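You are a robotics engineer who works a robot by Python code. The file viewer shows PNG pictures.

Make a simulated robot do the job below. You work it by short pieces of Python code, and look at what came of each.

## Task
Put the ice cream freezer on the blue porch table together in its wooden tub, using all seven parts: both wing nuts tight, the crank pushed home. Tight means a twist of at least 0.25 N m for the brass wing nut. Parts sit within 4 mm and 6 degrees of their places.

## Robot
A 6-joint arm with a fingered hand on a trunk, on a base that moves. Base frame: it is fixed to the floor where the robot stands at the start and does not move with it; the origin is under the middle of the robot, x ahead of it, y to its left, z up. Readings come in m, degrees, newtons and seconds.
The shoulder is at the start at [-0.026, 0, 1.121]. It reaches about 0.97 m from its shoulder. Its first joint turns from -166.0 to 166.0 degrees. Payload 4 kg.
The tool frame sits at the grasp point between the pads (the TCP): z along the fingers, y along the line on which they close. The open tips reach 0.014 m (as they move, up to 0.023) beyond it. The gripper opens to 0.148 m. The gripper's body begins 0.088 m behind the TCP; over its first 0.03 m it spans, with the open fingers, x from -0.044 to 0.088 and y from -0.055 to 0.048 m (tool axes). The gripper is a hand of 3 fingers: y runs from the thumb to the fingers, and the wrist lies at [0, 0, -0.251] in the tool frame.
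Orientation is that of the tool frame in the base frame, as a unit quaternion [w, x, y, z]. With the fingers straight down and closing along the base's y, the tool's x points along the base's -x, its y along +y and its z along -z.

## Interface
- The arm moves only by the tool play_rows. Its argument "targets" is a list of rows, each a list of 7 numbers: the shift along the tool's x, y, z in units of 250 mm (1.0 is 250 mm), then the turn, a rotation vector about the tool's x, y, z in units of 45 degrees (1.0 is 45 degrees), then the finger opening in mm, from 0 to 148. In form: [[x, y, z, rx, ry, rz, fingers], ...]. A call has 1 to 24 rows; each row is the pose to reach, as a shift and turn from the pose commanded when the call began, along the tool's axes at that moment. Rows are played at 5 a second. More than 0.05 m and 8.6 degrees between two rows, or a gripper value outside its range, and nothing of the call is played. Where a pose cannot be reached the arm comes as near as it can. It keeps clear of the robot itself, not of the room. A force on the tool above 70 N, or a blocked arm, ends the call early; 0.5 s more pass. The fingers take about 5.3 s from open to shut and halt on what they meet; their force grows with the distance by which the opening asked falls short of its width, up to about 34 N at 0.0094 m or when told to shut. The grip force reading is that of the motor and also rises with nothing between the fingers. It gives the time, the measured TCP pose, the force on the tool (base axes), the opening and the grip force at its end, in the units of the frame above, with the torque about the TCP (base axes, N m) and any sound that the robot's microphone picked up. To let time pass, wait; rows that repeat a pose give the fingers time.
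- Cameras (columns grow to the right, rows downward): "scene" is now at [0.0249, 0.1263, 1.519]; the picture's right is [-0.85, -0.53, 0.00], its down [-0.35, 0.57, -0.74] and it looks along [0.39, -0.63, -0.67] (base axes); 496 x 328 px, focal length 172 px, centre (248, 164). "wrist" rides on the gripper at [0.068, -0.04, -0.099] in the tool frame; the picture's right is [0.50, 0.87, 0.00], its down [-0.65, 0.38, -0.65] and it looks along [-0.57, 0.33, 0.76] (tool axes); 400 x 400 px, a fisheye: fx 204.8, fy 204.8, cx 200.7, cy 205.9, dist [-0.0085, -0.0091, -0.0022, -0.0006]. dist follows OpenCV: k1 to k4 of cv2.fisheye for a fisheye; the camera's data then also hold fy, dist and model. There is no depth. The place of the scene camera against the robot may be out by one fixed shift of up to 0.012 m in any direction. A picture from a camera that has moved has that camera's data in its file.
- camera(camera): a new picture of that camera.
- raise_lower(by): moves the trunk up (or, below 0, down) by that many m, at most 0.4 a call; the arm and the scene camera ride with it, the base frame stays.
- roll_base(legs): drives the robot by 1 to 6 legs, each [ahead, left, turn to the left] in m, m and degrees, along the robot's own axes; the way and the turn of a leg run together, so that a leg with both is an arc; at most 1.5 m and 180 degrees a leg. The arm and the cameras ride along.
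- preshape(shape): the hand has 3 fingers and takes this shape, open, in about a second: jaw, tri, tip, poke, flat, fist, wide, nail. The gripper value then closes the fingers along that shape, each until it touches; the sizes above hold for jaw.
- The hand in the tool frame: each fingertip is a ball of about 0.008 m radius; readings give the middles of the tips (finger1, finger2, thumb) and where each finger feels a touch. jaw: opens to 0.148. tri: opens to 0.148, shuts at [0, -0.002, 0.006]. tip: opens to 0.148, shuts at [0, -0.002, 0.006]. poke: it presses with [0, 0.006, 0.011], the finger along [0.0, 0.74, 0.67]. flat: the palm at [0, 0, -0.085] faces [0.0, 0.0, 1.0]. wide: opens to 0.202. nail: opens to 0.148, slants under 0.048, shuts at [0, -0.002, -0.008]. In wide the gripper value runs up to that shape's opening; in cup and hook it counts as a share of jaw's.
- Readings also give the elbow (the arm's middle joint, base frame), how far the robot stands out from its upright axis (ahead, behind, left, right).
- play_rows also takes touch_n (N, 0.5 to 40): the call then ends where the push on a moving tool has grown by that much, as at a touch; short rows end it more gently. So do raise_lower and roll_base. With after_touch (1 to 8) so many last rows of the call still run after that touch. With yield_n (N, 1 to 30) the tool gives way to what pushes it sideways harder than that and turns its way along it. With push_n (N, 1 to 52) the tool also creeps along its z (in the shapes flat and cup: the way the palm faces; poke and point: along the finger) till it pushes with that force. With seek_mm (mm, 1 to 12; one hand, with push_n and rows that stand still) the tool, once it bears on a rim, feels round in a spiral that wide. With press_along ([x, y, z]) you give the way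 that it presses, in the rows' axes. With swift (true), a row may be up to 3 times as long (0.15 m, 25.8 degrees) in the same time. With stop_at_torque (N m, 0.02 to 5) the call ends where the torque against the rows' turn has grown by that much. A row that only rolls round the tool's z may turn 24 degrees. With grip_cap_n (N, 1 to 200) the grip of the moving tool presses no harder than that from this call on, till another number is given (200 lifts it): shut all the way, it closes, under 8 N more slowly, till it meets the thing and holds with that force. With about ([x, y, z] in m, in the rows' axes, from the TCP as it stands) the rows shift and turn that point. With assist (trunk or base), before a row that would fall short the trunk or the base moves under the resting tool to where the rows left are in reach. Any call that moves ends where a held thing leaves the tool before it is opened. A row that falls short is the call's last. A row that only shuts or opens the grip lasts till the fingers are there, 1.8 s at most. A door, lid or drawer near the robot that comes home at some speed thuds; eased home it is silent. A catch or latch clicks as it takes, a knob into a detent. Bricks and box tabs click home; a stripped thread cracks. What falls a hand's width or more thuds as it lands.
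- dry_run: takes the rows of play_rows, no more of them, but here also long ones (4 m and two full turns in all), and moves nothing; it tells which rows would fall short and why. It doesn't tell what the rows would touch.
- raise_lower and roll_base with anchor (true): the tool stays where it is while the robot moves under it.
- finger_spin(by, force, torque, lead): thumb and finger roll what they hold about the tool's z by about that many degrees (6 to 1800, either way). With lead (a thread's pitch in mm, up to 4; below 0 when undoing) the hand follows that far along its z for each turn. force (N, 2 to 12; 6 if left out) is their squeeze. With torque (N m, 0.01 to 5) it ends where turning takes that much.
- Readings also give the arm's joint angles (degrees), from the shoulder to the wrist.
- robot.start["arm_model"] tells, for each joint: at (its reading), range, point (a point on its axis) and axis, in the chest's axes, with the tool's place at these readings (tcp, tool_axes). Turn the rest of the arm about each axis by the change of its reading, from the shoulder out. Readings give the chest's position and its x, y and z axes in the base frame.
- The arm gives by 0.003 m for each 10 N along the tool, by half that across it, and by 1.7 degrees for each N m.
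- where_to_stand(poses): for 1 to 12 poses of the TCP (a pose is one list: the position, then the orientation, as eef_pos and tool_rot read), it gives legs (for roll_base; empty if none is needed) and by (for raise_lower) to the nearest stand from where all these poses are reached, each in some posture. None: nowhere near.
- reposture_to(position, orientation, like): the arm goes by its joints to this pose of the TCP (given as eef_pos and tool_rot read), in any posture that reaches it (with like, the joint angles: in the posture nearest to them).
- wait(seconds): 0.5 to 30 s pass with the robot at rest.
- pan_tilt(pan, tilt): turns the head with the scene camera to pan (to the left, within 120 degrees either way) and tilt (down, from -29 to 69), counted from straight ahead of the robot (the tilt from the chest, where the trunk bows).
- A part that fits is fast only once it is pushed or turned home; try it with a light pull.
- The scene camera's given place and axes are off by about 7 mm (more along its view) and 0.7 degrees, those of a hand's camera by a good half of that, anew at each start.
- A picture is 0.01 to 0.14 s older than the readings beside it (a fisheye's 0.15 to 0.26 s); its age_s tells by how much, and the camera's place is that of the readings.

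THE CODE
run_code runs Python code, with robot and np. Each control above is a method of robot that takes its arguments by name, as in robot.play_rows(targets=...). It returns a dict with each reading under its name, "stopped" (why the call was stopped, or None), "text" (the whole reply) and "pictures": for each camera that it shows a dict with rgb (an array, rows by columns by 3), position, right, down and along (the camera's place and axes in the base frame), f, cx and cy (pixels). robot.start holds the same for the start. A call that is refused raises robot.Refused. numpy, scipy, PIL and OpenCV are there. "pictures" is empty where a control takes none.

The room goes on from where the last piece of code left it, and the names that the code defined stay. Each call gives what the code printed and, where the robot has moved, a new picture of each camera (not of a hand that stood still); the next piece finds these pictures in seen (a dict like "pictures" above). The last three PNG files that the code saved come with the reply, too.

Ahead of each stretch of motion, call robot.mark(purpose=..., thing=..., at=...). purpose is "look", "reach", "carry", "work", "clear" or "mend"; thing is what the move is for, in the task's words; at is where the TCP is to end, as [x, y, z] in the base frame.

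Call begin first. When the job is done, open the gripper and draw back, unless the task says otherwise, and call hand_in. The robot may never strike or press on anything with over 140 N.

Request:
begin()

```text
The code runs in /workdir/runs/start0.
t: 0.0
eef_pos: [-0.0456, -0.4317, 1.1023]
tool_rot: [0.0, 0.001, 1.0, 0.0]
wrist_force: [-0.4, 0.0, 0.8]
ft_torque: [0.01, 0.03, 0.01]
grip_width: 0.1478
grip_force: 0.0
shape: jaw
fingertips: [[0.0711, 0.0412, 0.0051], [-0.0707, 0.0414, 0.0067], [-0.0003, -0.082, 0.0059]]
joint angles: [96.9, 11.6, 0.0, 106.9, 8.8, 62.8, 169.0]
elbow: [0.01, -0.1092, 1.477]
trunk travel left (down, up): [-0.271, 0.046]
robot x, y, heading: [-0.0007, 0.0003, 0.0]
stands out: [0.26, 0.281, 0.351, 0.522]
chest position: [-0.0554, 0.0003, 1.1251]
chest axes: [[0.9906, 0.0, -0.1368], [0.0, 1.0, 0.0], [0.1368, 0.0, 0.9906]]
head pan, tilt: [-58.0, 41.9]
at 0 s; pictures: scene, wrist
```

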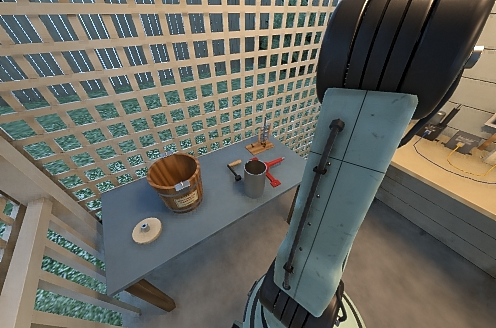

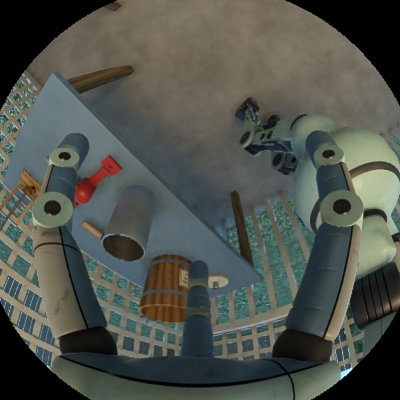

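```python
from PIL import Image
import cv2, json
s=robot.start
print(s.keys())
for k,v in s.items():
    if k not in('pictures','text'): print(k,v)
for c,p in s['pictures'].items():
    print(c,{k:(v if k!='rgb' else v.shape) for k,v in p.items()})
def save(rgb,name,box=None,z=4):
    im=Image.fromarray(rgb)
    if box: im=im.crop(box)
    im=im.resize((int(im.width*z),int(im.height*z)),Image.BICUBIC); im.save(name)
save(s['pictures']['scene']['rgb'],'a.png',(90,100,320,300),5)
save(s['pictures']['wrist']['rgb'],'b.png',(0,60,280,340),4)
```

```text
dict_keys(['stopped', 'text', 't', 'eef_pos', 'tool_rot', 'wrist_force', 'ft_torque', 'grip_width', 'grip_force', 'shape', 'fingertips', 'joint angles', 'elbow', 'trunk travel left (down, up)', 'robot x, y, heading', 'stands out', 'chest position', 'chest axes', 'head pan, tilt', 'pictures', 'arm_model'])
stopped None
t 0.0
eef_pos [-0.0456, -0.4317, 1.1023]
tool_rot [0.0, 0.001, 1.0, 0.0]
wrist_force [-0.4, 0.0, 0.8]
ft_torque [0.01, 0.03, 0.01]
grip_width 0.1478
grip_force 0.0
shape jaw
fingertips [[0.0711, 0.0412, 0.0051], [-0.0707, 0.0414, 0.0067], [-0.0003, -0.082, 0.0059]]
joint angles [96.9, 11.6, 0.0, 106.9, 8.8, 62.8, 169.0]
elbow [0.01, -0.1092, 1.477]
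trunk travel left (down, up) [-0.271, 0.046]
robot x, y, heading [-0.0007, 0.0003, 0.0]
stands out [0.26, 0.281, 0.351, 0.522]
chest position [-0.0554, 0.0003, 1.1251]
chest axes [[0.9906, 0.0, -0.1368], [0.0, 1.0, 0.0], [0.1368, 0.0, 0.9906]]
head pan, tilt [-58.0, 41.9]
arm_model {'at': [96.85, 11.56, 0.0, 106.85, 8.84, 62.8, 169.0], 'range': [[-164.0, 164.0], [-84.0, 118.0], [0.0, 0.0], [2.0, 147.0], [-164.0, 164.0], [-115.0, 115.0], [-172.0, 172.0]], 'point': [[0.03, 0.0, -0.1675], [0.03, 0.0, 0.0], [0.0273, -0.0224, 0.11], [0.0166, -0.1115, 0.3592], [0.0028, -0.226, 0.34], [-0.0218, -0.4313, 0.2281], [-0.0122, -0.4313, 0.1588]], 'axis': [[0.0, 0.0, -1.0], [0.9929, -0.1193, 0.0], [0.0, 0.0, 0.0], [0.9929, -0.1193, 0.0], [-0.1049, -0.8732, -0.4759], [0.9723, -0.1905, 0.1351], [0.1376, -0.0001, -0.9905]], 'slides': [False, False, False, False, False, False, False], 'tcp': [0.0127, -0.4313, -0.0202], 'tool_axes': [[-0.9905, -0.0003, -0.1376], [-0.0003, 1.0, -0.0001], [0.1376, -0.0001, -0.9905]]}
scene {'position': array([0.0249, 0.1263, 1.519 ]), 'right': array([-0.8481, -0.5299,  0.    ]), 'down': array([-0.3541,  0.5667, -0.744 ]), 'along': array([ 0.3942, -0.6309, -0.6682]), 'f': 172.1, 'cx': 248.0, 'cy': 164.0, 'age_s': 0.042, 'rgb': (328, 496, 3)}
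wrist {'position': array([-0.1145, -0.4722,  1.203 ]), 'right': array([-5.014e-01,  8.652e-01,  4.000e-04]), 'down': array([0.6538, 0.3786, 0.6551]), 'along': array([ 0.5666,  0.3288, -0.7555]), 'f': 204.8, 'cx': 200.7, 'cy': 205.9, 'fy': 204.8, 'dist': array([-0.0085, -0.0091, -0.0022, -0.0006]), 'model': 'fisheye', 'age_s': 0.177, 'rgb': (400, 400, 3)}
at 0 s; pictures: a.png, b.png
```

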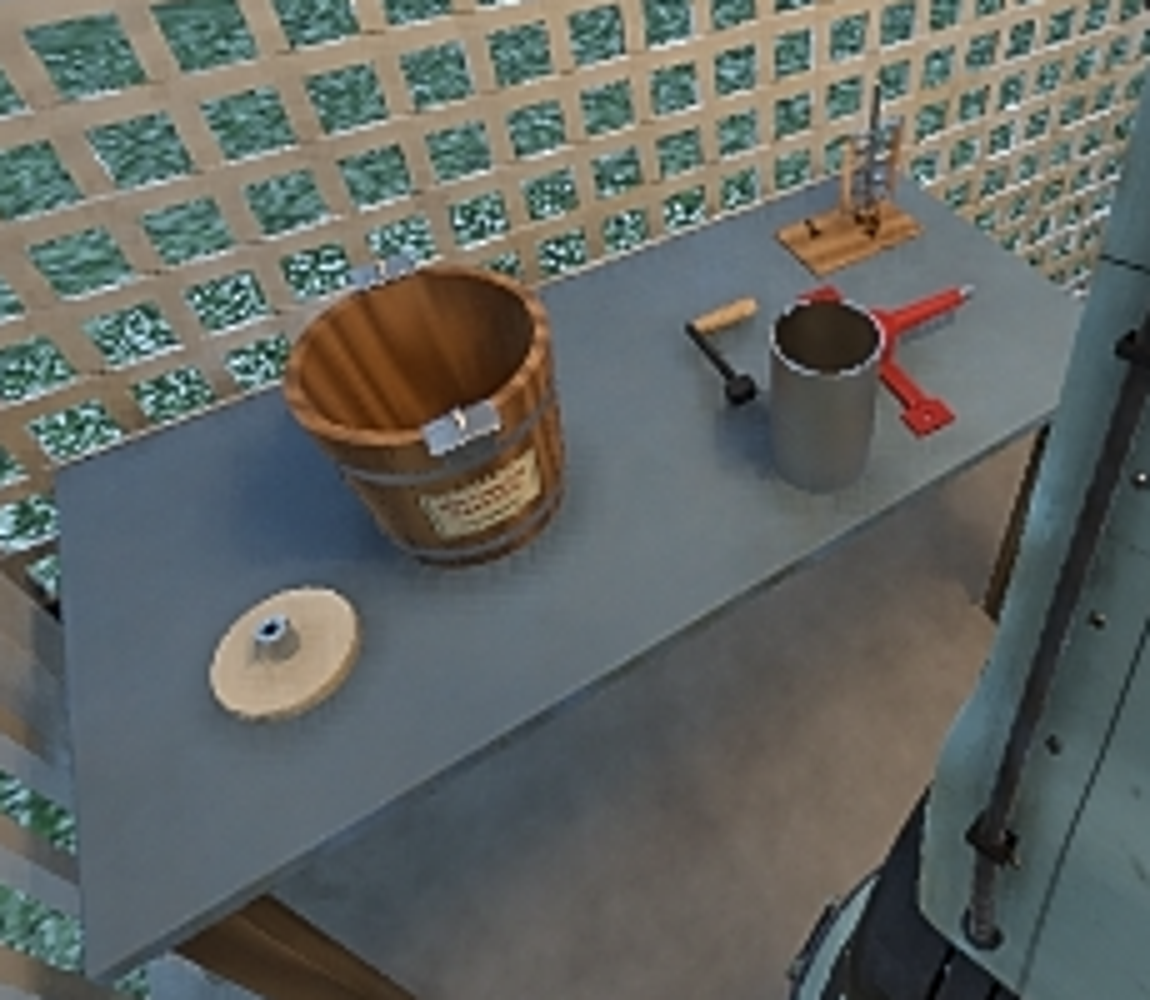

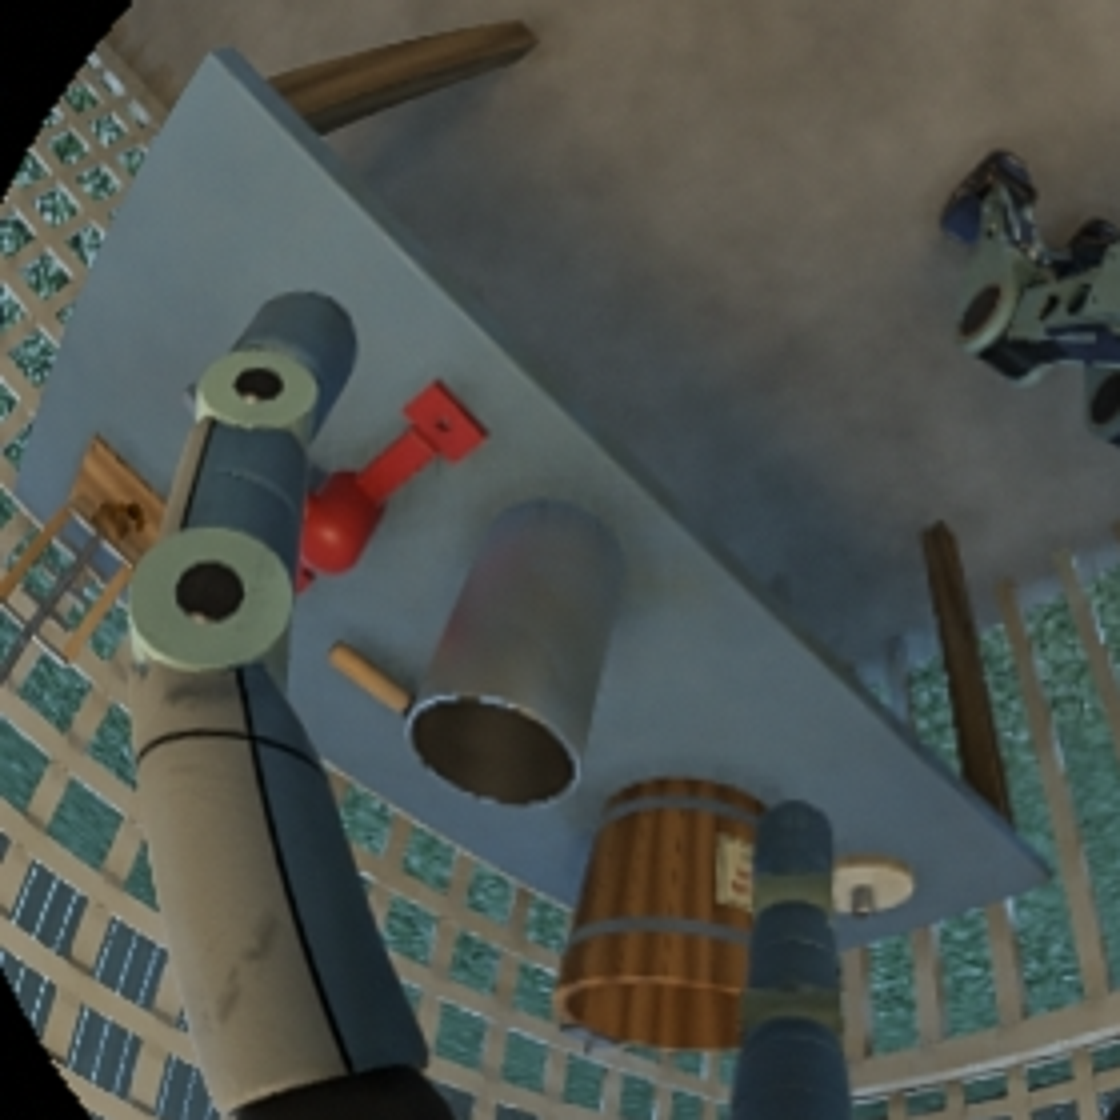

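```python
from scipy.spatial.transform import Rotation as Rot
from scipy.optimize import least_squares
from PIL import ImageDraw
np.set_printoptions(precision=4,suppress=True,linewidth=160)
def camR(p): return np.array([p['right'],p['down'],p['along']]).T
def ray(p,uv):
    u,v=uv
    x=(u-p['cx'])/p['f']; y=(v-p['cy'])/p.get('fy',p['f'])
    if p.get('model')=='fisheye':
        td=np.hypot(x,y); k=p['dist']; t=td
        for _ in range(30):
            t=td/(1+k[0]*t**2+k[1]*t**4+k[2]*t**6+k[3]*t**8)
        d=np.array([x/max(td,1e-9)*np.sin(t),y/max(td,1e-9)*np.sin(t),np.cos(t)])
    else:
        d=np.array([x,y,1.]); d/=np.linalg.norm(d)
    return np.array(p['position']),camR(p)@d
def proj(p,X):
    X=np.atleast_2d(np.array(X,float)); c=(X-p['position'])@camR(p)
    if p.get('model')=='fisheye':
        r=np.hypot(c[:,0],c[:,1]); t=np.arctan2(r,c[:,2]); k=p['dist']
        td=t*(1+k[0]*t**2+k[1]*t**4+k[2]*t**6+k[3]*t**8)
        o=np.stack([p['cx']+p['f']*td*c[:,0]/r,p['cy']+p['f']*td*c[:,1]/r],1)
    else: o=np.stack([p['cx']+p['f']*c[:,0]/c[:,2],p['cy']+p['f']*c[:,1]/c[:,2]],1)
    return o if len(o)>1 else o[0]
def onz(p,uv,z):
    o,d=ray(p,uv); return o+d*(z-o[2])/d[2]
def tri(*a):
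    A=np.zeros((3,3));b=np.zeros(3);rs=[]
    for p,uv in a:
        o,d=ray(p,uv);M=np.eye(3)-np.outer(d,d);A+=M;b+=M@o;rs.append((o,M))
    X=np.linalg.solve(A,b)
    return X,[round(float(np.linalg.norm(M@(X-o))),4) for o,M in rs]
def avg(cam,n=6):
    ps=[robot.camera(camera=cam)['pictures'][cam] for _ in range(n)]
    p=dict(ps[-1]); p['rgb']=np.mean([q['rgb'].astype(float) for q in ps],0).round().astype(np.uint8); return p
def view(p,name,box=None,z=None,pts=None,grid=10,gain=1.0,lines=None):
    rgb=p['rgb']
    if gain!=1: rgb=(255*(rgb/255.)**(1/gain)).astype(np.uint8)
    if box is None: box=(0,0,rgb.shape[1],rgb.shape[0])
    box=[int(b) for b in box]
    if z is None: z=max(1,int(1100/max(box[2]-box[0],box[3]-box[1])))
    im=Image.fromarray(rgb).crop(box); im=im.resize((im.width*z,im.height*z),Image.BICUBIC)
    d=ImageDraw.Draw(im)
    T=lambda u,v:((u+0.5-box[0])*z,(v+0.5-box[1])*z)
    if grid:
        for u in range(-(-box[0]//grid)*grid,box[2],grid):
            x,_=T(u,0); d.line([x,0,x,8],fill=(255,255,0)); d.text((x+2,8),str(u),fill=(255,255,0))
        for v in range(-(-box[1]//grid)*grid,box[3],grid):
            _,y=T(0,v); d.line([0,y,8,y],fill=(255,255,0)); d.text((10,y-5),str(v),fill=(255,255,0))
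    if pts is not None:
        for uv in np.atleast_2d(proj(p,pts)):
            x,y=T(*uv); d.ellipse([x-1.5,y-1.5,x+1.5,y+1.5],fill=(0,255,0))
    if lines is not None:
        for L in lines:
            d.line([T(*uv) for uv in proj(p,L)],fill=(0,255,255),width=1)
    im.save(name)
    return lambda x,y:(x/z+box[0]-0.5,y/z+box[1]-0.5)
S0=avg('scene',10); W0=avg('wrist',10)
A=lambda x,y:(x/5+90-.5,y/5+100-.5); B=lambda x,y:(x/4-.5,y/4+60-.5)
for n,a,b in [('frame hole',(927,416),(443,425)),('can top',(827,336),(493,749)),('lid hub',(272,628),(863,908)),('table corner',(87,976),(1048,876)),('handle end',(755,305),(335,652))]:
    print(n,tri((S0,A(*a)),(W0,B(*b))))
f1=view(S0,'a.png',(220,110,300,205));f2=view(S0,'b.png',(125,145,215,250))
print(robot.camera(camera='scene')['text'])
```

```text
frame hole (array([ 0.2584, -0.5678,  0.7141]), [0.0072, 0.0072])
can top (array([ 0.339 , -0.4471,  0.904 ]), [0.0074, 0.0074])
lid hub (array([0.6502, 0.0431, 0.7553]), [0.0126, 0.0126])
table corner (array([0.5599, 0.2857, 0.6965]), [0.0111, 0.0111])
handle end (array([ 0.5472, -0.6135,  0.7291]), [0.0081, 0.0081])
taken
at 0 s; pictures: a.png, b.png
```

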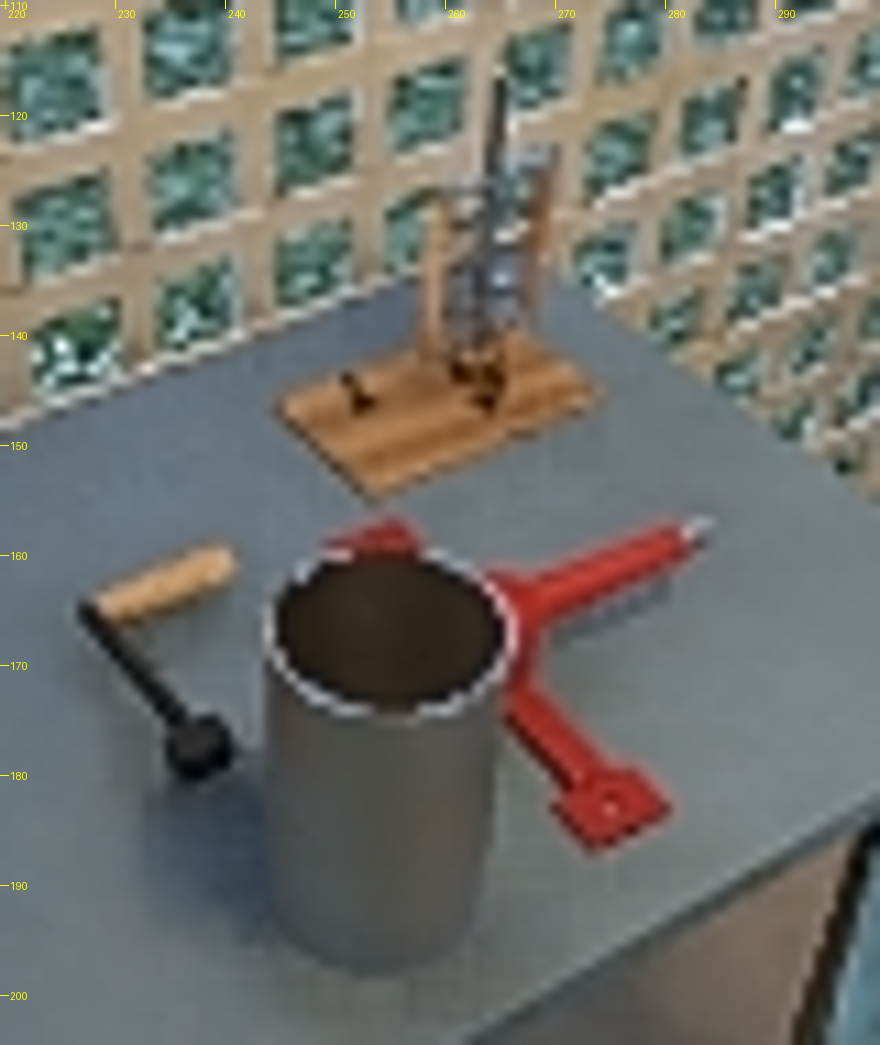

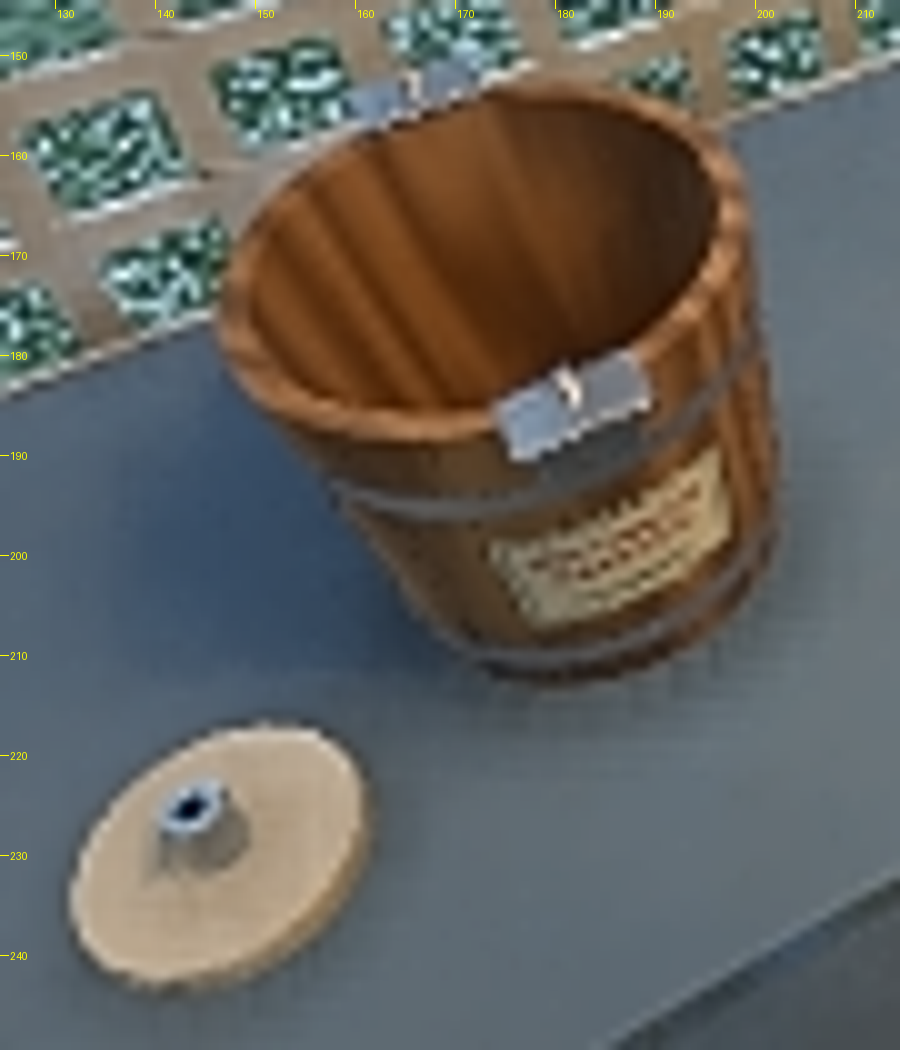

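```python
for n,a,z in [('corner FL',(87,976),.705),('corner BL',(55,468),.705),('corner BR',(880,160),.705),('front edge',(1050,412),.705),('right edge',(1075,297),.705),
 ('board',(778,236),.72),('board',(820,274),.72),('board',(922,230),.72),('nut1',(812,232),.72),('nut2',(872,232),.72),('dasher top',(877,84),.96),
 ('stud near',(462,421),.94),('stud far',(381,272),.94),('crank hub',(740,390),.72),('crank elbow',(690,327),.72),('frame far',(820,295),.71),('frame shaft',(968,290),.74),('frame near',(927,416),.71)]:
    print(n,onz(S0,A(*a),z))
def ortho(p,name,z,x0,x1,y0,y1,res=0.0015):
    xs=np.arange(x1,x0,-res); ys=np.arange(y1,y0,-res)
    X,Y=np.meshgrid(xs,ys,indexing='ij')
    uv=proj(p,np.stack([X.ravel(),Y.ravel(),np.full(X.size,z)],1)).reshape(*X.shape,2).astype(np.float32)
    im=Image.fromarray(cv2.remap(p['rgb'],uv[...,0],uv[...,1],cv2.INTER_CUBIC)); im.save(name)
    return lambda c,r:np.array([x1-r*res,y1-c*res,z])
ortho(S0,'a.png',.705,-.3,1.2,-1.3,.6,.002)
view(S0,'b.png',z=3,grid=50)
```

```text
corner FL [0.5666 0.2807 0.705 ]
corner BL [1.1128 0.0433 0.705 ]
corner BR [ 0.6031 -1.0951  0.705 ]
front edge [ 0.138  -0.6713  0.705 ]
right edge [ 0.184  -0.9088  0.705 ]
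board [ 0.6228 -0.7879  0.72  ]
board [ 0.5187 -0.741   0.72  ]
board [ 0.4387 -0.9217  0.72  ]
nut1 [ 0.5832 -0.8251  0.72  ]
nut2 [ 0.5031 -0.8752  0.72  ]
dasher top [ 0.5199 -0.8901  0.96  ]
stud near [ 0.5471 -0.1523  0.94  ]
stud far [ 0.7856 -0.2545  0.94  ]
crank hub [ 0.4848 -0.4831  0.72  ]
crank elbow [ 0.6114 -0.5452  0.72  ]
frame far [ 0.5    -0.7097  0.71  ]
frame shaft [ 0.3104 -0.7991  0.74  ]
frame near [ 0.2659 -0.5781  0.71  ]
at 0 s; pictures: a.png, b.png
```

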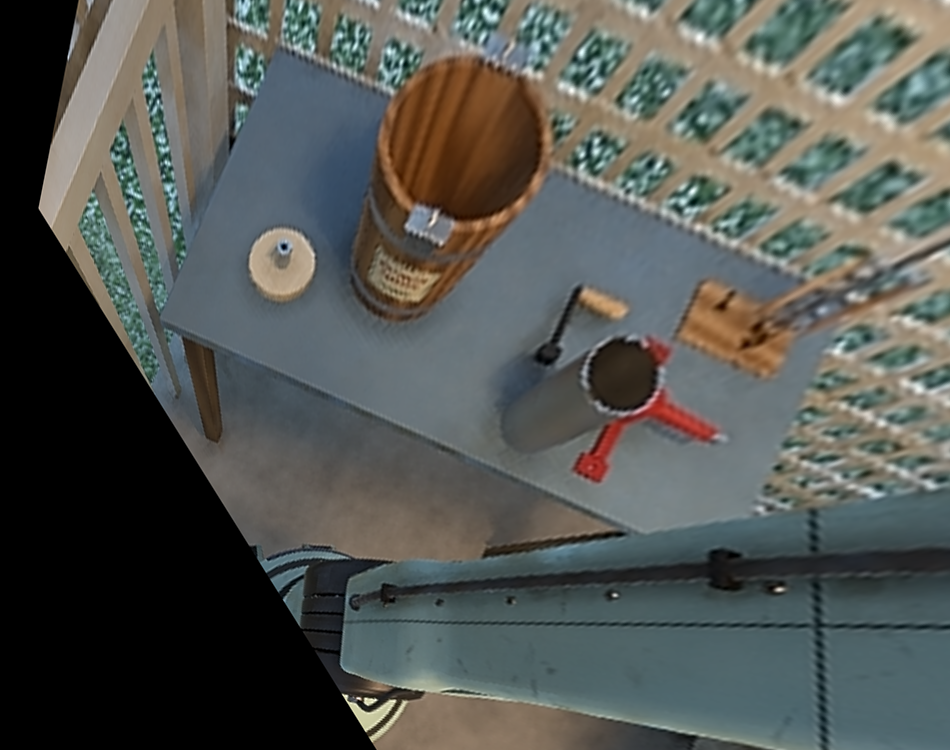

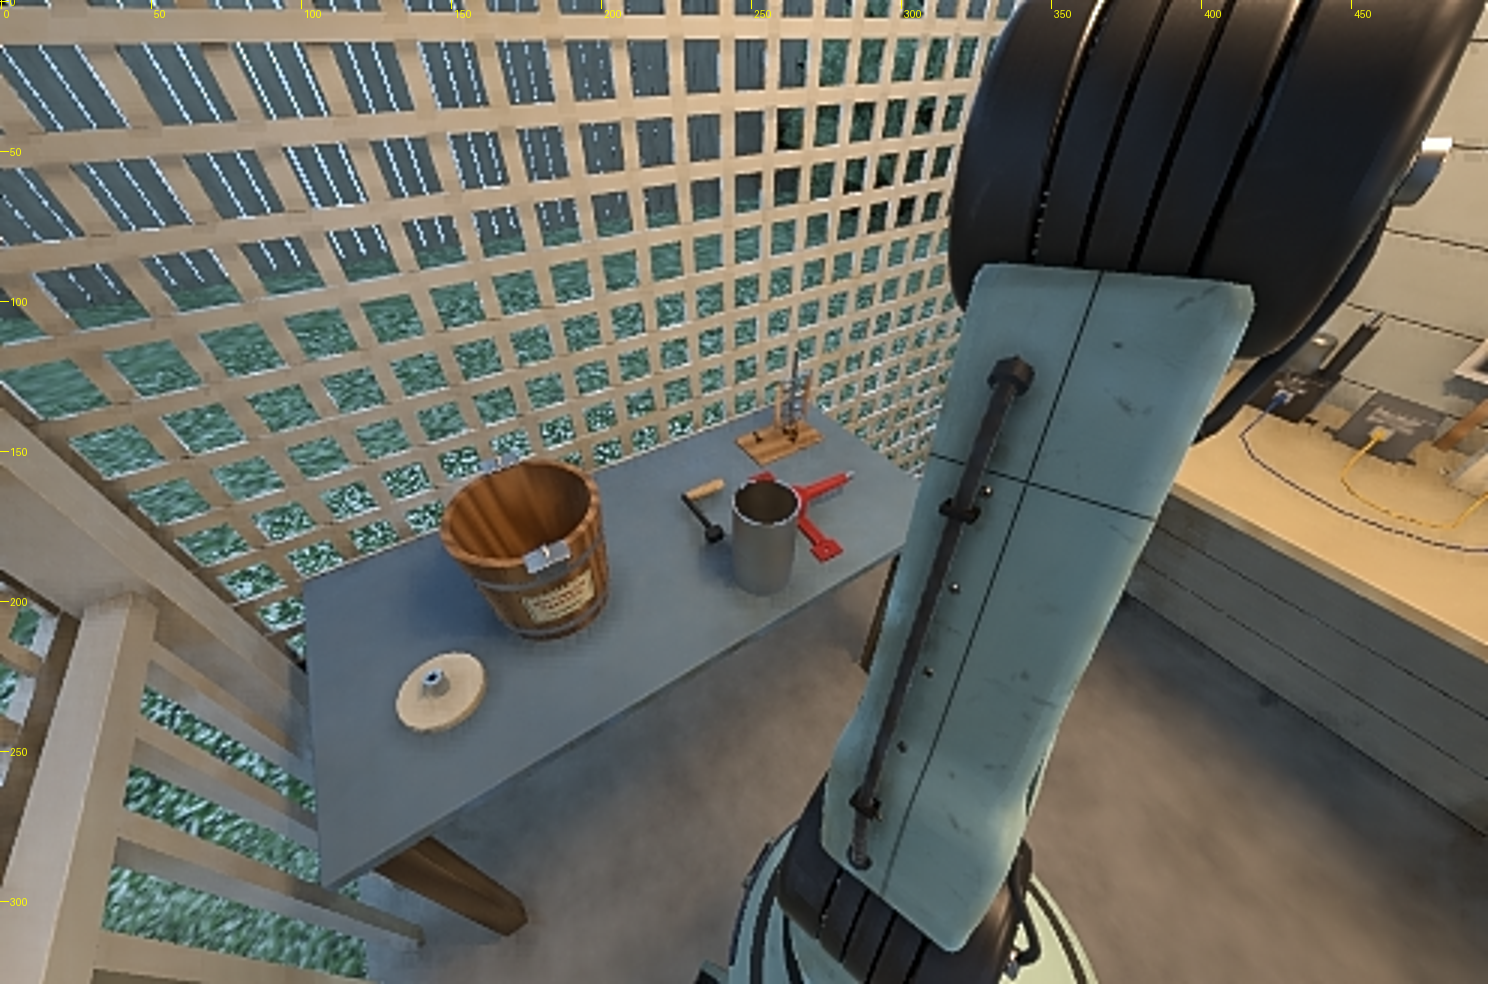

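```python
def Rq(q): return Rot.from_quat([q[1],q[2],q[3],q[0]]).as_matrix()
def qR(R):
    q=Rot.from_matrix(R).as_quat(); return [float(q[3]),float(q[0]),float(q[1]),float(q[2])]
def Rz(a): return Rot.from_euler('z',a,degrees=True).as_matrix()
def Rdown(yaw):
    # tool y points along heading 'yaw' (thumb on the opposite side), z down
    a=np.radians(yaw); y=np.array([np.cos(a),np.sin(a),0]); z=np.array([0,0,-1.]); return np.array([np.cross(y,z),y,z]).T
P=lambda p,yaw:list(p)+qR(Rdown(yaw))
poses={'can':P([.339,-.447,.88],-24),'canup':P([.339,-.447,1.15],-24),'tub':P([.666,-.203,.9],-24),'tubup':P([.666,-.203,1.2],-24),'far':P([.786,-.2545,.96],-24),'lid':P([.66,.04,.74],-24),'frame':P([.383,-.644,.74],-24),
'dash':P([.52,-.89,.94],-24),'nut1':P([.583,-.825,.73],-24),'nut2':P([.503,-.875,.73],-24)}
for ks in [['can','canup','tub','tubup'],['can','tub','tubup','far','lid','frame'],['far'],['dash'],['nut1'],['nut1','nut2','dash'],['nut1','nut2','far'],['dash','tub','tubup'],list(poses)]:
    r=robot.where_to_stand(poses=[poses[k] for k in ks]); print(ks,r['text'])
view(W0,'a.png',(200,60,400,340),grid=20,gain=1.4)
```

```text
['can', 'canup', 'tub', 'tubup'] legs: [[0.225, -0.075, 0.0]]
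by: 0.0
['can', 'tub', 'tubup', 'far', 'lid', 'frame'] legs: [[0.225, -0.15, 0.0]]
by: 0.0
['far'] legs: [[0.3, 0.0, 0.0]]
by: 0.0
['dash'] legs: [[0.15, -0.45, 0.0]]
by: 0.0
['nut1'] legs: [[0.15, -0.45, 0.0]]
by: 0.0
['nut1', 'nut2', 'dash'] legs: [[0.15, -0.45, 0.0]]
by: 0.0
['nut1', 'nut2', 'far'] legs: [[1.05, -0.75, 0.0], [0.0, 0.0, -15.0]]
by: 0.0
['dash', 'tub', 'tubup'] legs: [[0.225, -0.3, 0.0], [0.0, 0.0, -15.0]]
by: 0.0
['can', 'canup', 'tub', 'tubup', 'far', 'lid', 'frame', 'dash', 'nut1', 'nut2'] legs: None
by: None
at 0 s; pictures: scene, wrist, a.png
```

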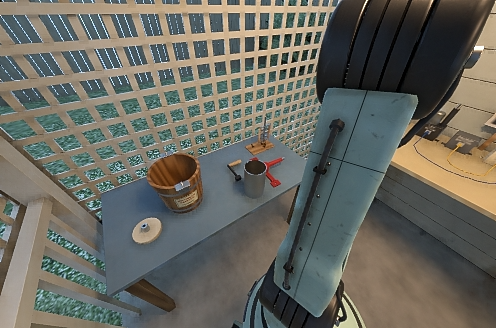

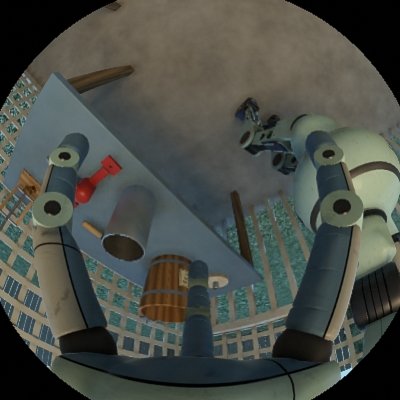

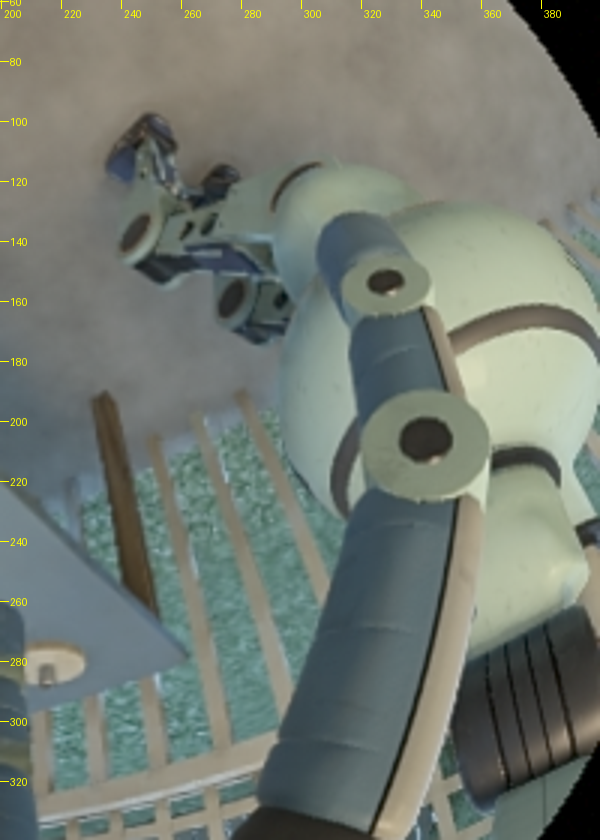

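```python
def ony(p,uv,y):
    o,d=ray(p,uv); return o+d*(y-o[1])/d[1]
for n,uv,y in [('body',(293,190),-.05),('body',(296,170),-.05),('body',(298,212),-.05),('body',(312,233),-.05),('hip',(290,135),-.12),('knee',(240,142),-.12),('knee2',(272,160),.12),('toe',(235,115),-.12)]:
    print(n,ony(W0,uv,y))
AM=s['arm_model']
def fk_chest(q):
    T=np.eye(4)
    for i in range(7):
        ax=np.array(AM['axis'][i])
        if np.linalg.norm(ax)<.5: continue
        R=Rot.from_rotvec(ax/np.linalg.norm(ax)*np.radians(q[i]-AM['at'][i])).as_matrix(); p=np.array(AM['point'][i])
        M=np.eye(4);M[:3,:3]=R;M[:3,3]=p-R@p;T=T@M
    return T[:3,:3]@np.array(AM['tcp'])+T[:3,3],T[:3,:3]@np.array(AM['tool_axes']).T
IDX=[0,1,3,4,5,6]
def ik(p,R,cp,cR,q0):
    pc=cR.T@(np.array(p)-cp);Rc=cR.T@R
    def full(x): q=np.zeros(7);q[IDX]=x;return q
    def f(x):
        a,b=fk_chest(full(x)); return np.r_[a-pc,0.3*Rot.from_matrix(b.T@Rc).as_rotvec()]
    lo=np.array(AM['range'])[IDX,0];hi=np.array(AM['range'])[IDX,1]
    r=least_squares(f,np.clip(np.array(q0)[IDX],lo+.01,hi-.01),bounds=(lo,hi))
    return full(r.x).round(1),round(float(np.linalg.norm(r.fun)),4)
def chest(x,y,h):
    return np.array([x,y,0])+Rz(h)@np.array([-.0547,0,1.1251]),Rz(h)@np.array(s['chest axes']).T
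TH=-24.2; N=Rz(TH)[:,0]; L=Rz(TH)[:,1]; Z=np.array([0,0,1.])
uv_=lambda u,v,z=0:u*N+v*L+z*Z
for u,v in [(.15,-.05),(.2,-.05),(.2,-.25),(.2,-.45)]:
    b=uv_(u,v);c=chest(b[0],b[1],TH);print(u,v,b)
    for k,pp in poses.items(): print('  ',k,*ik(pp[:3],Rq(pp[3:]),*c,[0,30,0,90,0,60,0]))
```

```text
body [ 0.0432 -0.05    0.7264]
body [-0.0021 -0.05    0.6693]
body [ 0.0619 -0.05    0.8094]
body [ 0.0507 -0.05    0.8991]
hip [-0.0756 -0.12    0.6153]
knee [ 0.1194 -0.12    0.3019]
knee2 [0.1241 0.12   0.2372]
toe [ 0.0716 -0.12   -0.0392]
0.15 -0.05 [ 0.1163 -0.1071  0.    ]
   can [ 31.1  25.4   0.  119.8   8.6  28.3 -38.6] 0.0
   canup [ 33.9   1.5   0.  102.4   4.7  69.6 -35.5] 0.0
   tub [-13.9  38.9   0.   84.9  -2.5  48.6  15.3] 0.0
   tubup [-15.   25.5   0.   57.1  -2.   89.8  14.7] 0.0
   far [-11.7  61.    0.   29.4  -1.6  81.9  11.6] 0.0
   lid [-37.   57.6   0.   81.   -8.2  35.3  43.2] 0.0
   frame [ 37.2  62.    0.   70.4   7.2  41.6 -42.5] 0.0
   dash [ 38.1  73.9   0.   12.1   5.   71.2 -38.3] 0.1378
   nut1 [ 31.4  87.9   0.   12.1   4.4  58.6 -32.6] 0.1286
   nut2 [ 37.4  88.3   0.   12.1   5.1  58.4 -38.9] 0.1302
0.2 -0.05 [ 0.1619 -0.1276  0.    ]
   can [ 34.9  22.    0.  127.9  11.1  24.1 -45. ] 0.0
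   canup [ 38.4  -4.4   0.  109.9   5.2  68.4 -40.3] 0.0
   tub [-15.2  33.    0.   97.   -3.   42.4  17.1] 0.0
   tubup [-16.5  16.3   0.   72.   -2.2  84.2  16.4] 0.0
   far [-12.6  46.9   0.   57.8  -1.8  67.6  13. ] 0.0
   lid [-40.1  54.1   0.   90.9 -10.4  29.3  48.7] 0.0
   frame [ 40.1  57.6   0.   81.7   8.8  35.  -47.3] 0.0
   dash [ 40.2  73.7   0.   12.1   5.2  75.1 -40.3] 0.1076
   nut1 [ 33.2  88.1   0.   12.1   4.6  62.1 -34.4] 0.0958
   nut2 [ 39.5  88.6   0.   12.1   5.3  61.6 -41. ] 0.0998
0.2 -0.25 [ 0.0799 -0.31    0.    ]
   can [  3.4  15.2   0.  140.1   1.6  16.8  -5.1] 0.0
   canup [  3.9 -16.1   0.  120.6   0.6  67.7  -4.3] 0.0
   tub [-33.7  44.7   0.   75.2  -5.4  53.7  36.5] 0.0
   tubup [-36.   35.1   0.   42.3  -4.6  96.2  35. ] 0.0
   far [-28.4  70.2   0.   12.1  -3.7  89.7  28. ] 0.009
   lid [-52.7  77.2   0.   39.   -7.3  59.2  56. ] 0.0
   frame [ 21.8  47.4   0.  106.7   9.1  18.8 -30.3] 0.0
   dash [ 28.3  71.9   0.   12.1   3.7  86.4 -28.3] 0.0224
   nut1 [ 20.4  87.7   0.   12.1   2.9  69.8 -21.3] 0.025
   nut2 [ 27.5  88.3   0.   12.1   3.8  71.1 -28.6] 0.0132
0.2 -0.45 [-0.002  -0.4924  0.    ]
   can [-30.1  20.    0.  131.6 -10.5  22.   39.4] 0.0
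   canup [-33.3  -7.8   0.  113.2  -4.6  68.   34.6] 0.0
   tub [-46.7  76.5   0.   12.1  -5.7  84.   46.6] 0.0166
   tubup [-49.2  54.1   0.   12.1  -6.4 100.   46.7] 0.0714
   far [-40.7  72.1   0.   12.1  -5.2  78.3  40.3] 0.0944
   lid [-60.6  90.1   0.   12.1  -7.3  60.7  62.2] 0.1146
   frame [ -2.5  44.8   0.  113.8  -1.4  13.6   3.7] 0.0
   dash [ 12.9  52.3   0.   50.4   1.9  69.6 -13.6] 0.0
   nut1 [ 5.1 77.6  0.  33.2  0.8 61.3 -5.7] 0.0
   nut2 [ 12.2  67.7   0.   55.5   2.2  49.1 -13.7] 0.0
at 0 s; pictures: none, as the robot has not moved
```

```python
last=dict(s); LOG=[]
def rep(r,full=False):
    global last
    last=r; LOG.append({k:v for k,v in r.items() if k!='pictures'})
    if full: print(r['text']); return r
    skip=('elbow','trunk travel','stands out','chest','head pan','shape','robot x')
    print(' | '.join(l for l in r['text'].split('\n') if not l.startswith(skip)))
    return r
def drive(u,v,h=None,**kw):
    h=TH if h is None else h
    x,y,h0=last['robot x, y, heading']; d=Rz(-h0)@(uv_(u,v)-np.array([x,y,0])); t=np.radians(h-h0)
    if abs(t)>1e-3:
        M=np.array([[np.sin(t),-(1-np.cos(t))],[1-np.cos(t),np.sin(t)]])/t; d=np.linalg.solve(M,d[:2])
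    return rep(robot.roll_base(legs=[[float(d[0]),float(d[1]),float(h-h0)]],**kw),True)
robot.mark(purpose='reach',thing='can',at=[.339,-.447,.98])
r=drive(.20,-.09)
S1=avg('scene',8);W1=avg('wrist',8)
view(S1,'a.png',z=3,grid=50);view(W1,'b.png',z=3,grid=50)
```

```text
t: 2.1
eef_pos: [-0.071, -0.5381, 1.1025]
tool_rot: [0.001, 0.21, 0.978, 0.0]
wrist_force: [-0.7, -0.3, 0.4]
ft_torque: [-0.01, 0.03, -0.01]
grip_width: 0.1478
grip_force: 0.1
shape: jaw
fingertips: [[0.0711, 0.0412, 0.0051], [-0.0707, 0.0414, 0.0067], [-0.0003, -0.082, 0.0059]]
joint angles: [96.9, 11.6, 0.0, 106.9, 8.8, 62.8, 169.0]
elbow: [0.1121, -0.2677, 1.4794]
trunk travel left (down, up): [-0.271, 0.046]
robot x, y, heading: [0.1481, -0.1615, -24.5]
stands out: [0.26, 0.281, 0.35, 0.522]
chest position: [0.0966, -0.1406, 1.1255]
chest axes: [[0.9028, -0.4076, -0.1371], [0.4115, 0.9114, 0.0002], [0.1249, -0.0566, 0.9906]]
head pan, tilt: [-58.0, 41.9]
at 2 s; pictures: scene, wrist, a.png, b.png
```

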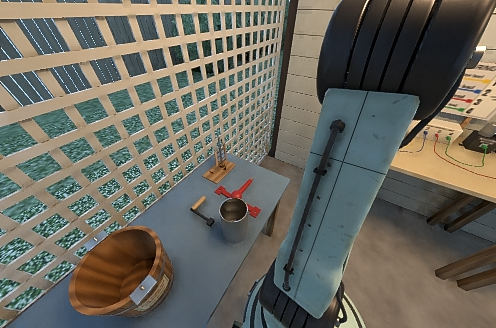

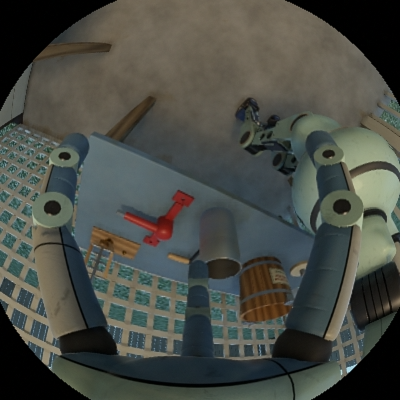

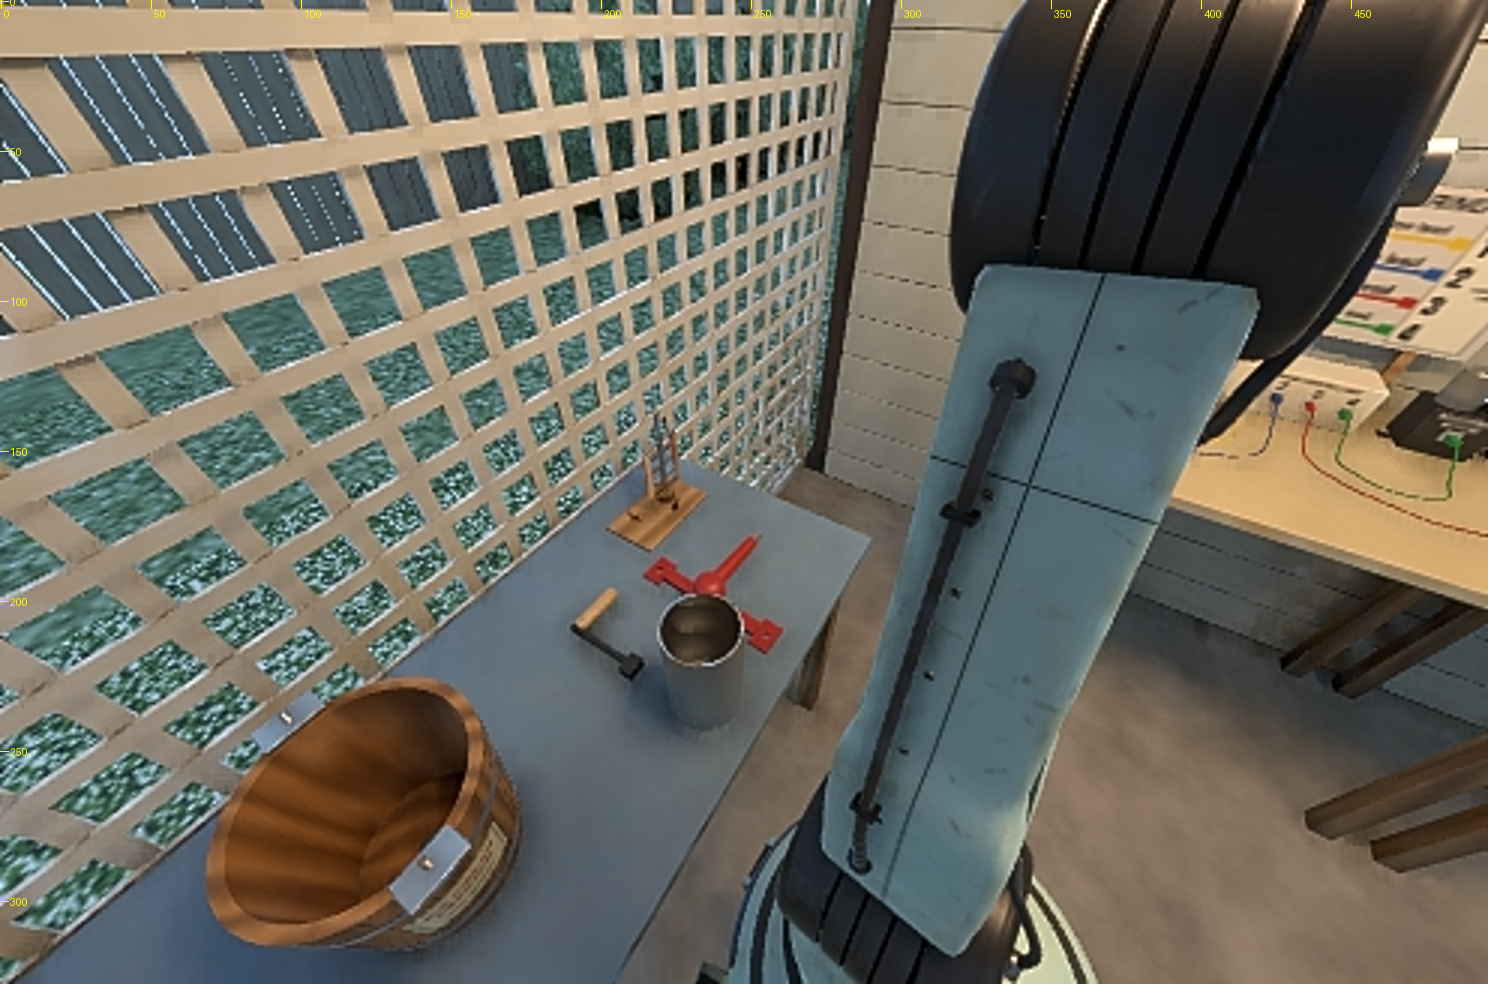

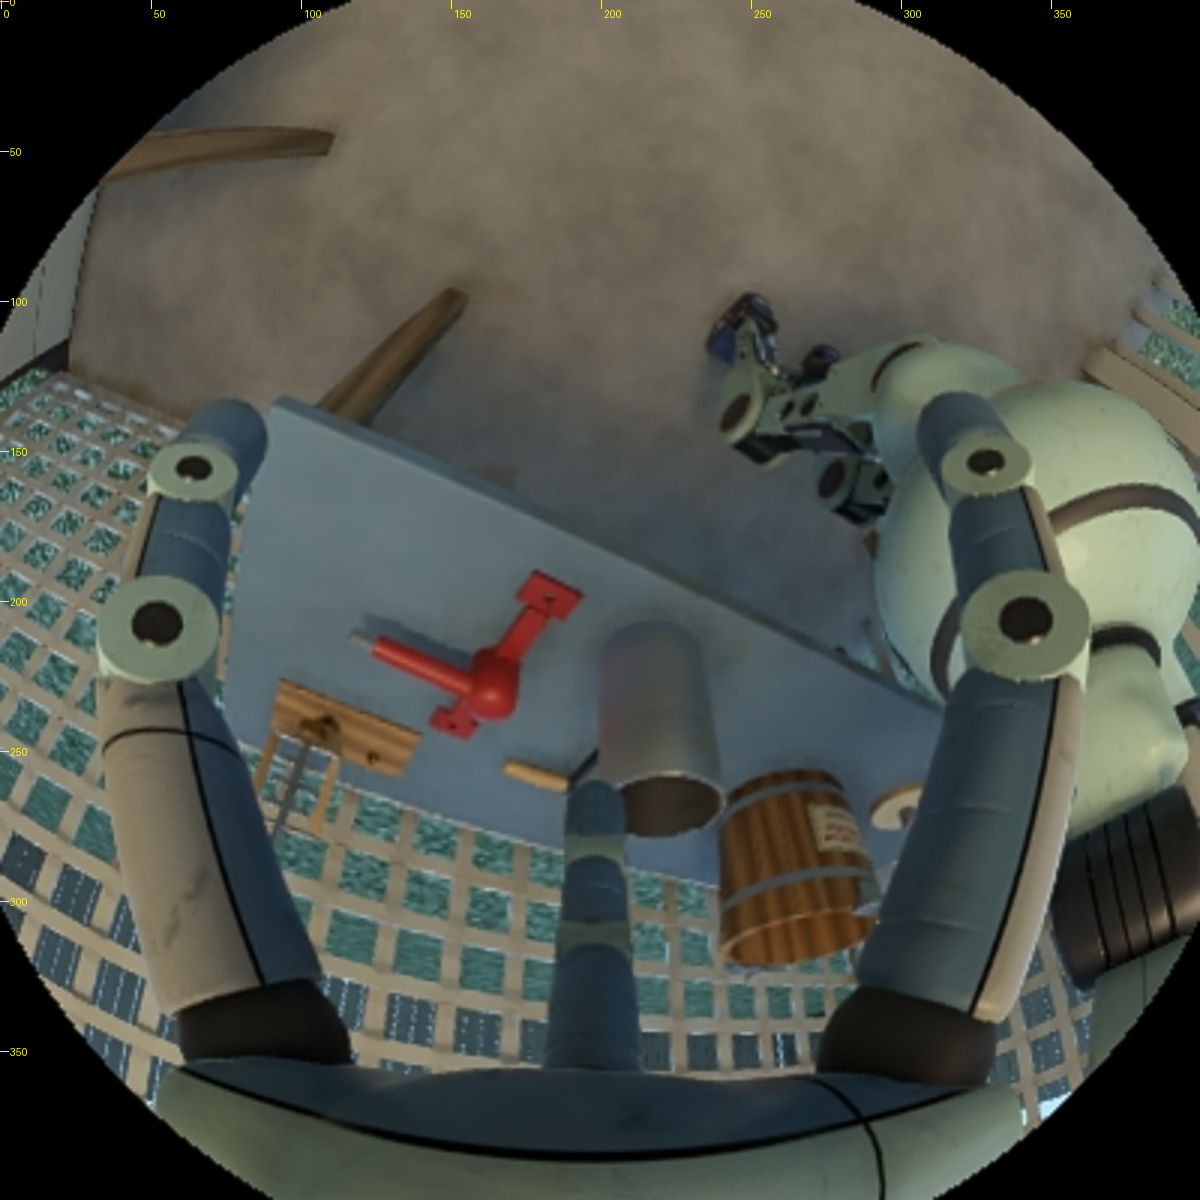

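```python
robot.mark(purpose='look',thing='wooden tub',at=list(last['eef_pos']))
rep(robot.pan_tilt(pan=-15,tilt=48))
S2=avg('scene',10)
view(S2,'a.png',(110,80,350,240),z=5)
view(S1,'b.png',(180,125,300,250),z=9)
view(W1,'c.png',(80,120,250,290),z=7,gain=1.3)
```

```text
t: 3.6 | eef_pos: [-0.0712, -0.538, 1.1025] | tool_rot: [0.001, 0.21, 0.978, 0.0] | wrist_force: [0.4, 0.2, -0.6] | ft_torque: [0.02, -0.02, -0.05] | grip_width: 0.1478 | grip_force: 0.1 | fingertips: [[0.0711, 0.0412, 0.0051], [-0.0707, 0.0414, 0.0067], [-0.0003, -0.082, 0.0059]] | joint angles: [96.9, 11.6, 0.0, 106.9, 8.8, 62.8, 169.0]
at 4 s; pictures: scene, wrist, a.png, b.png, c.png
```

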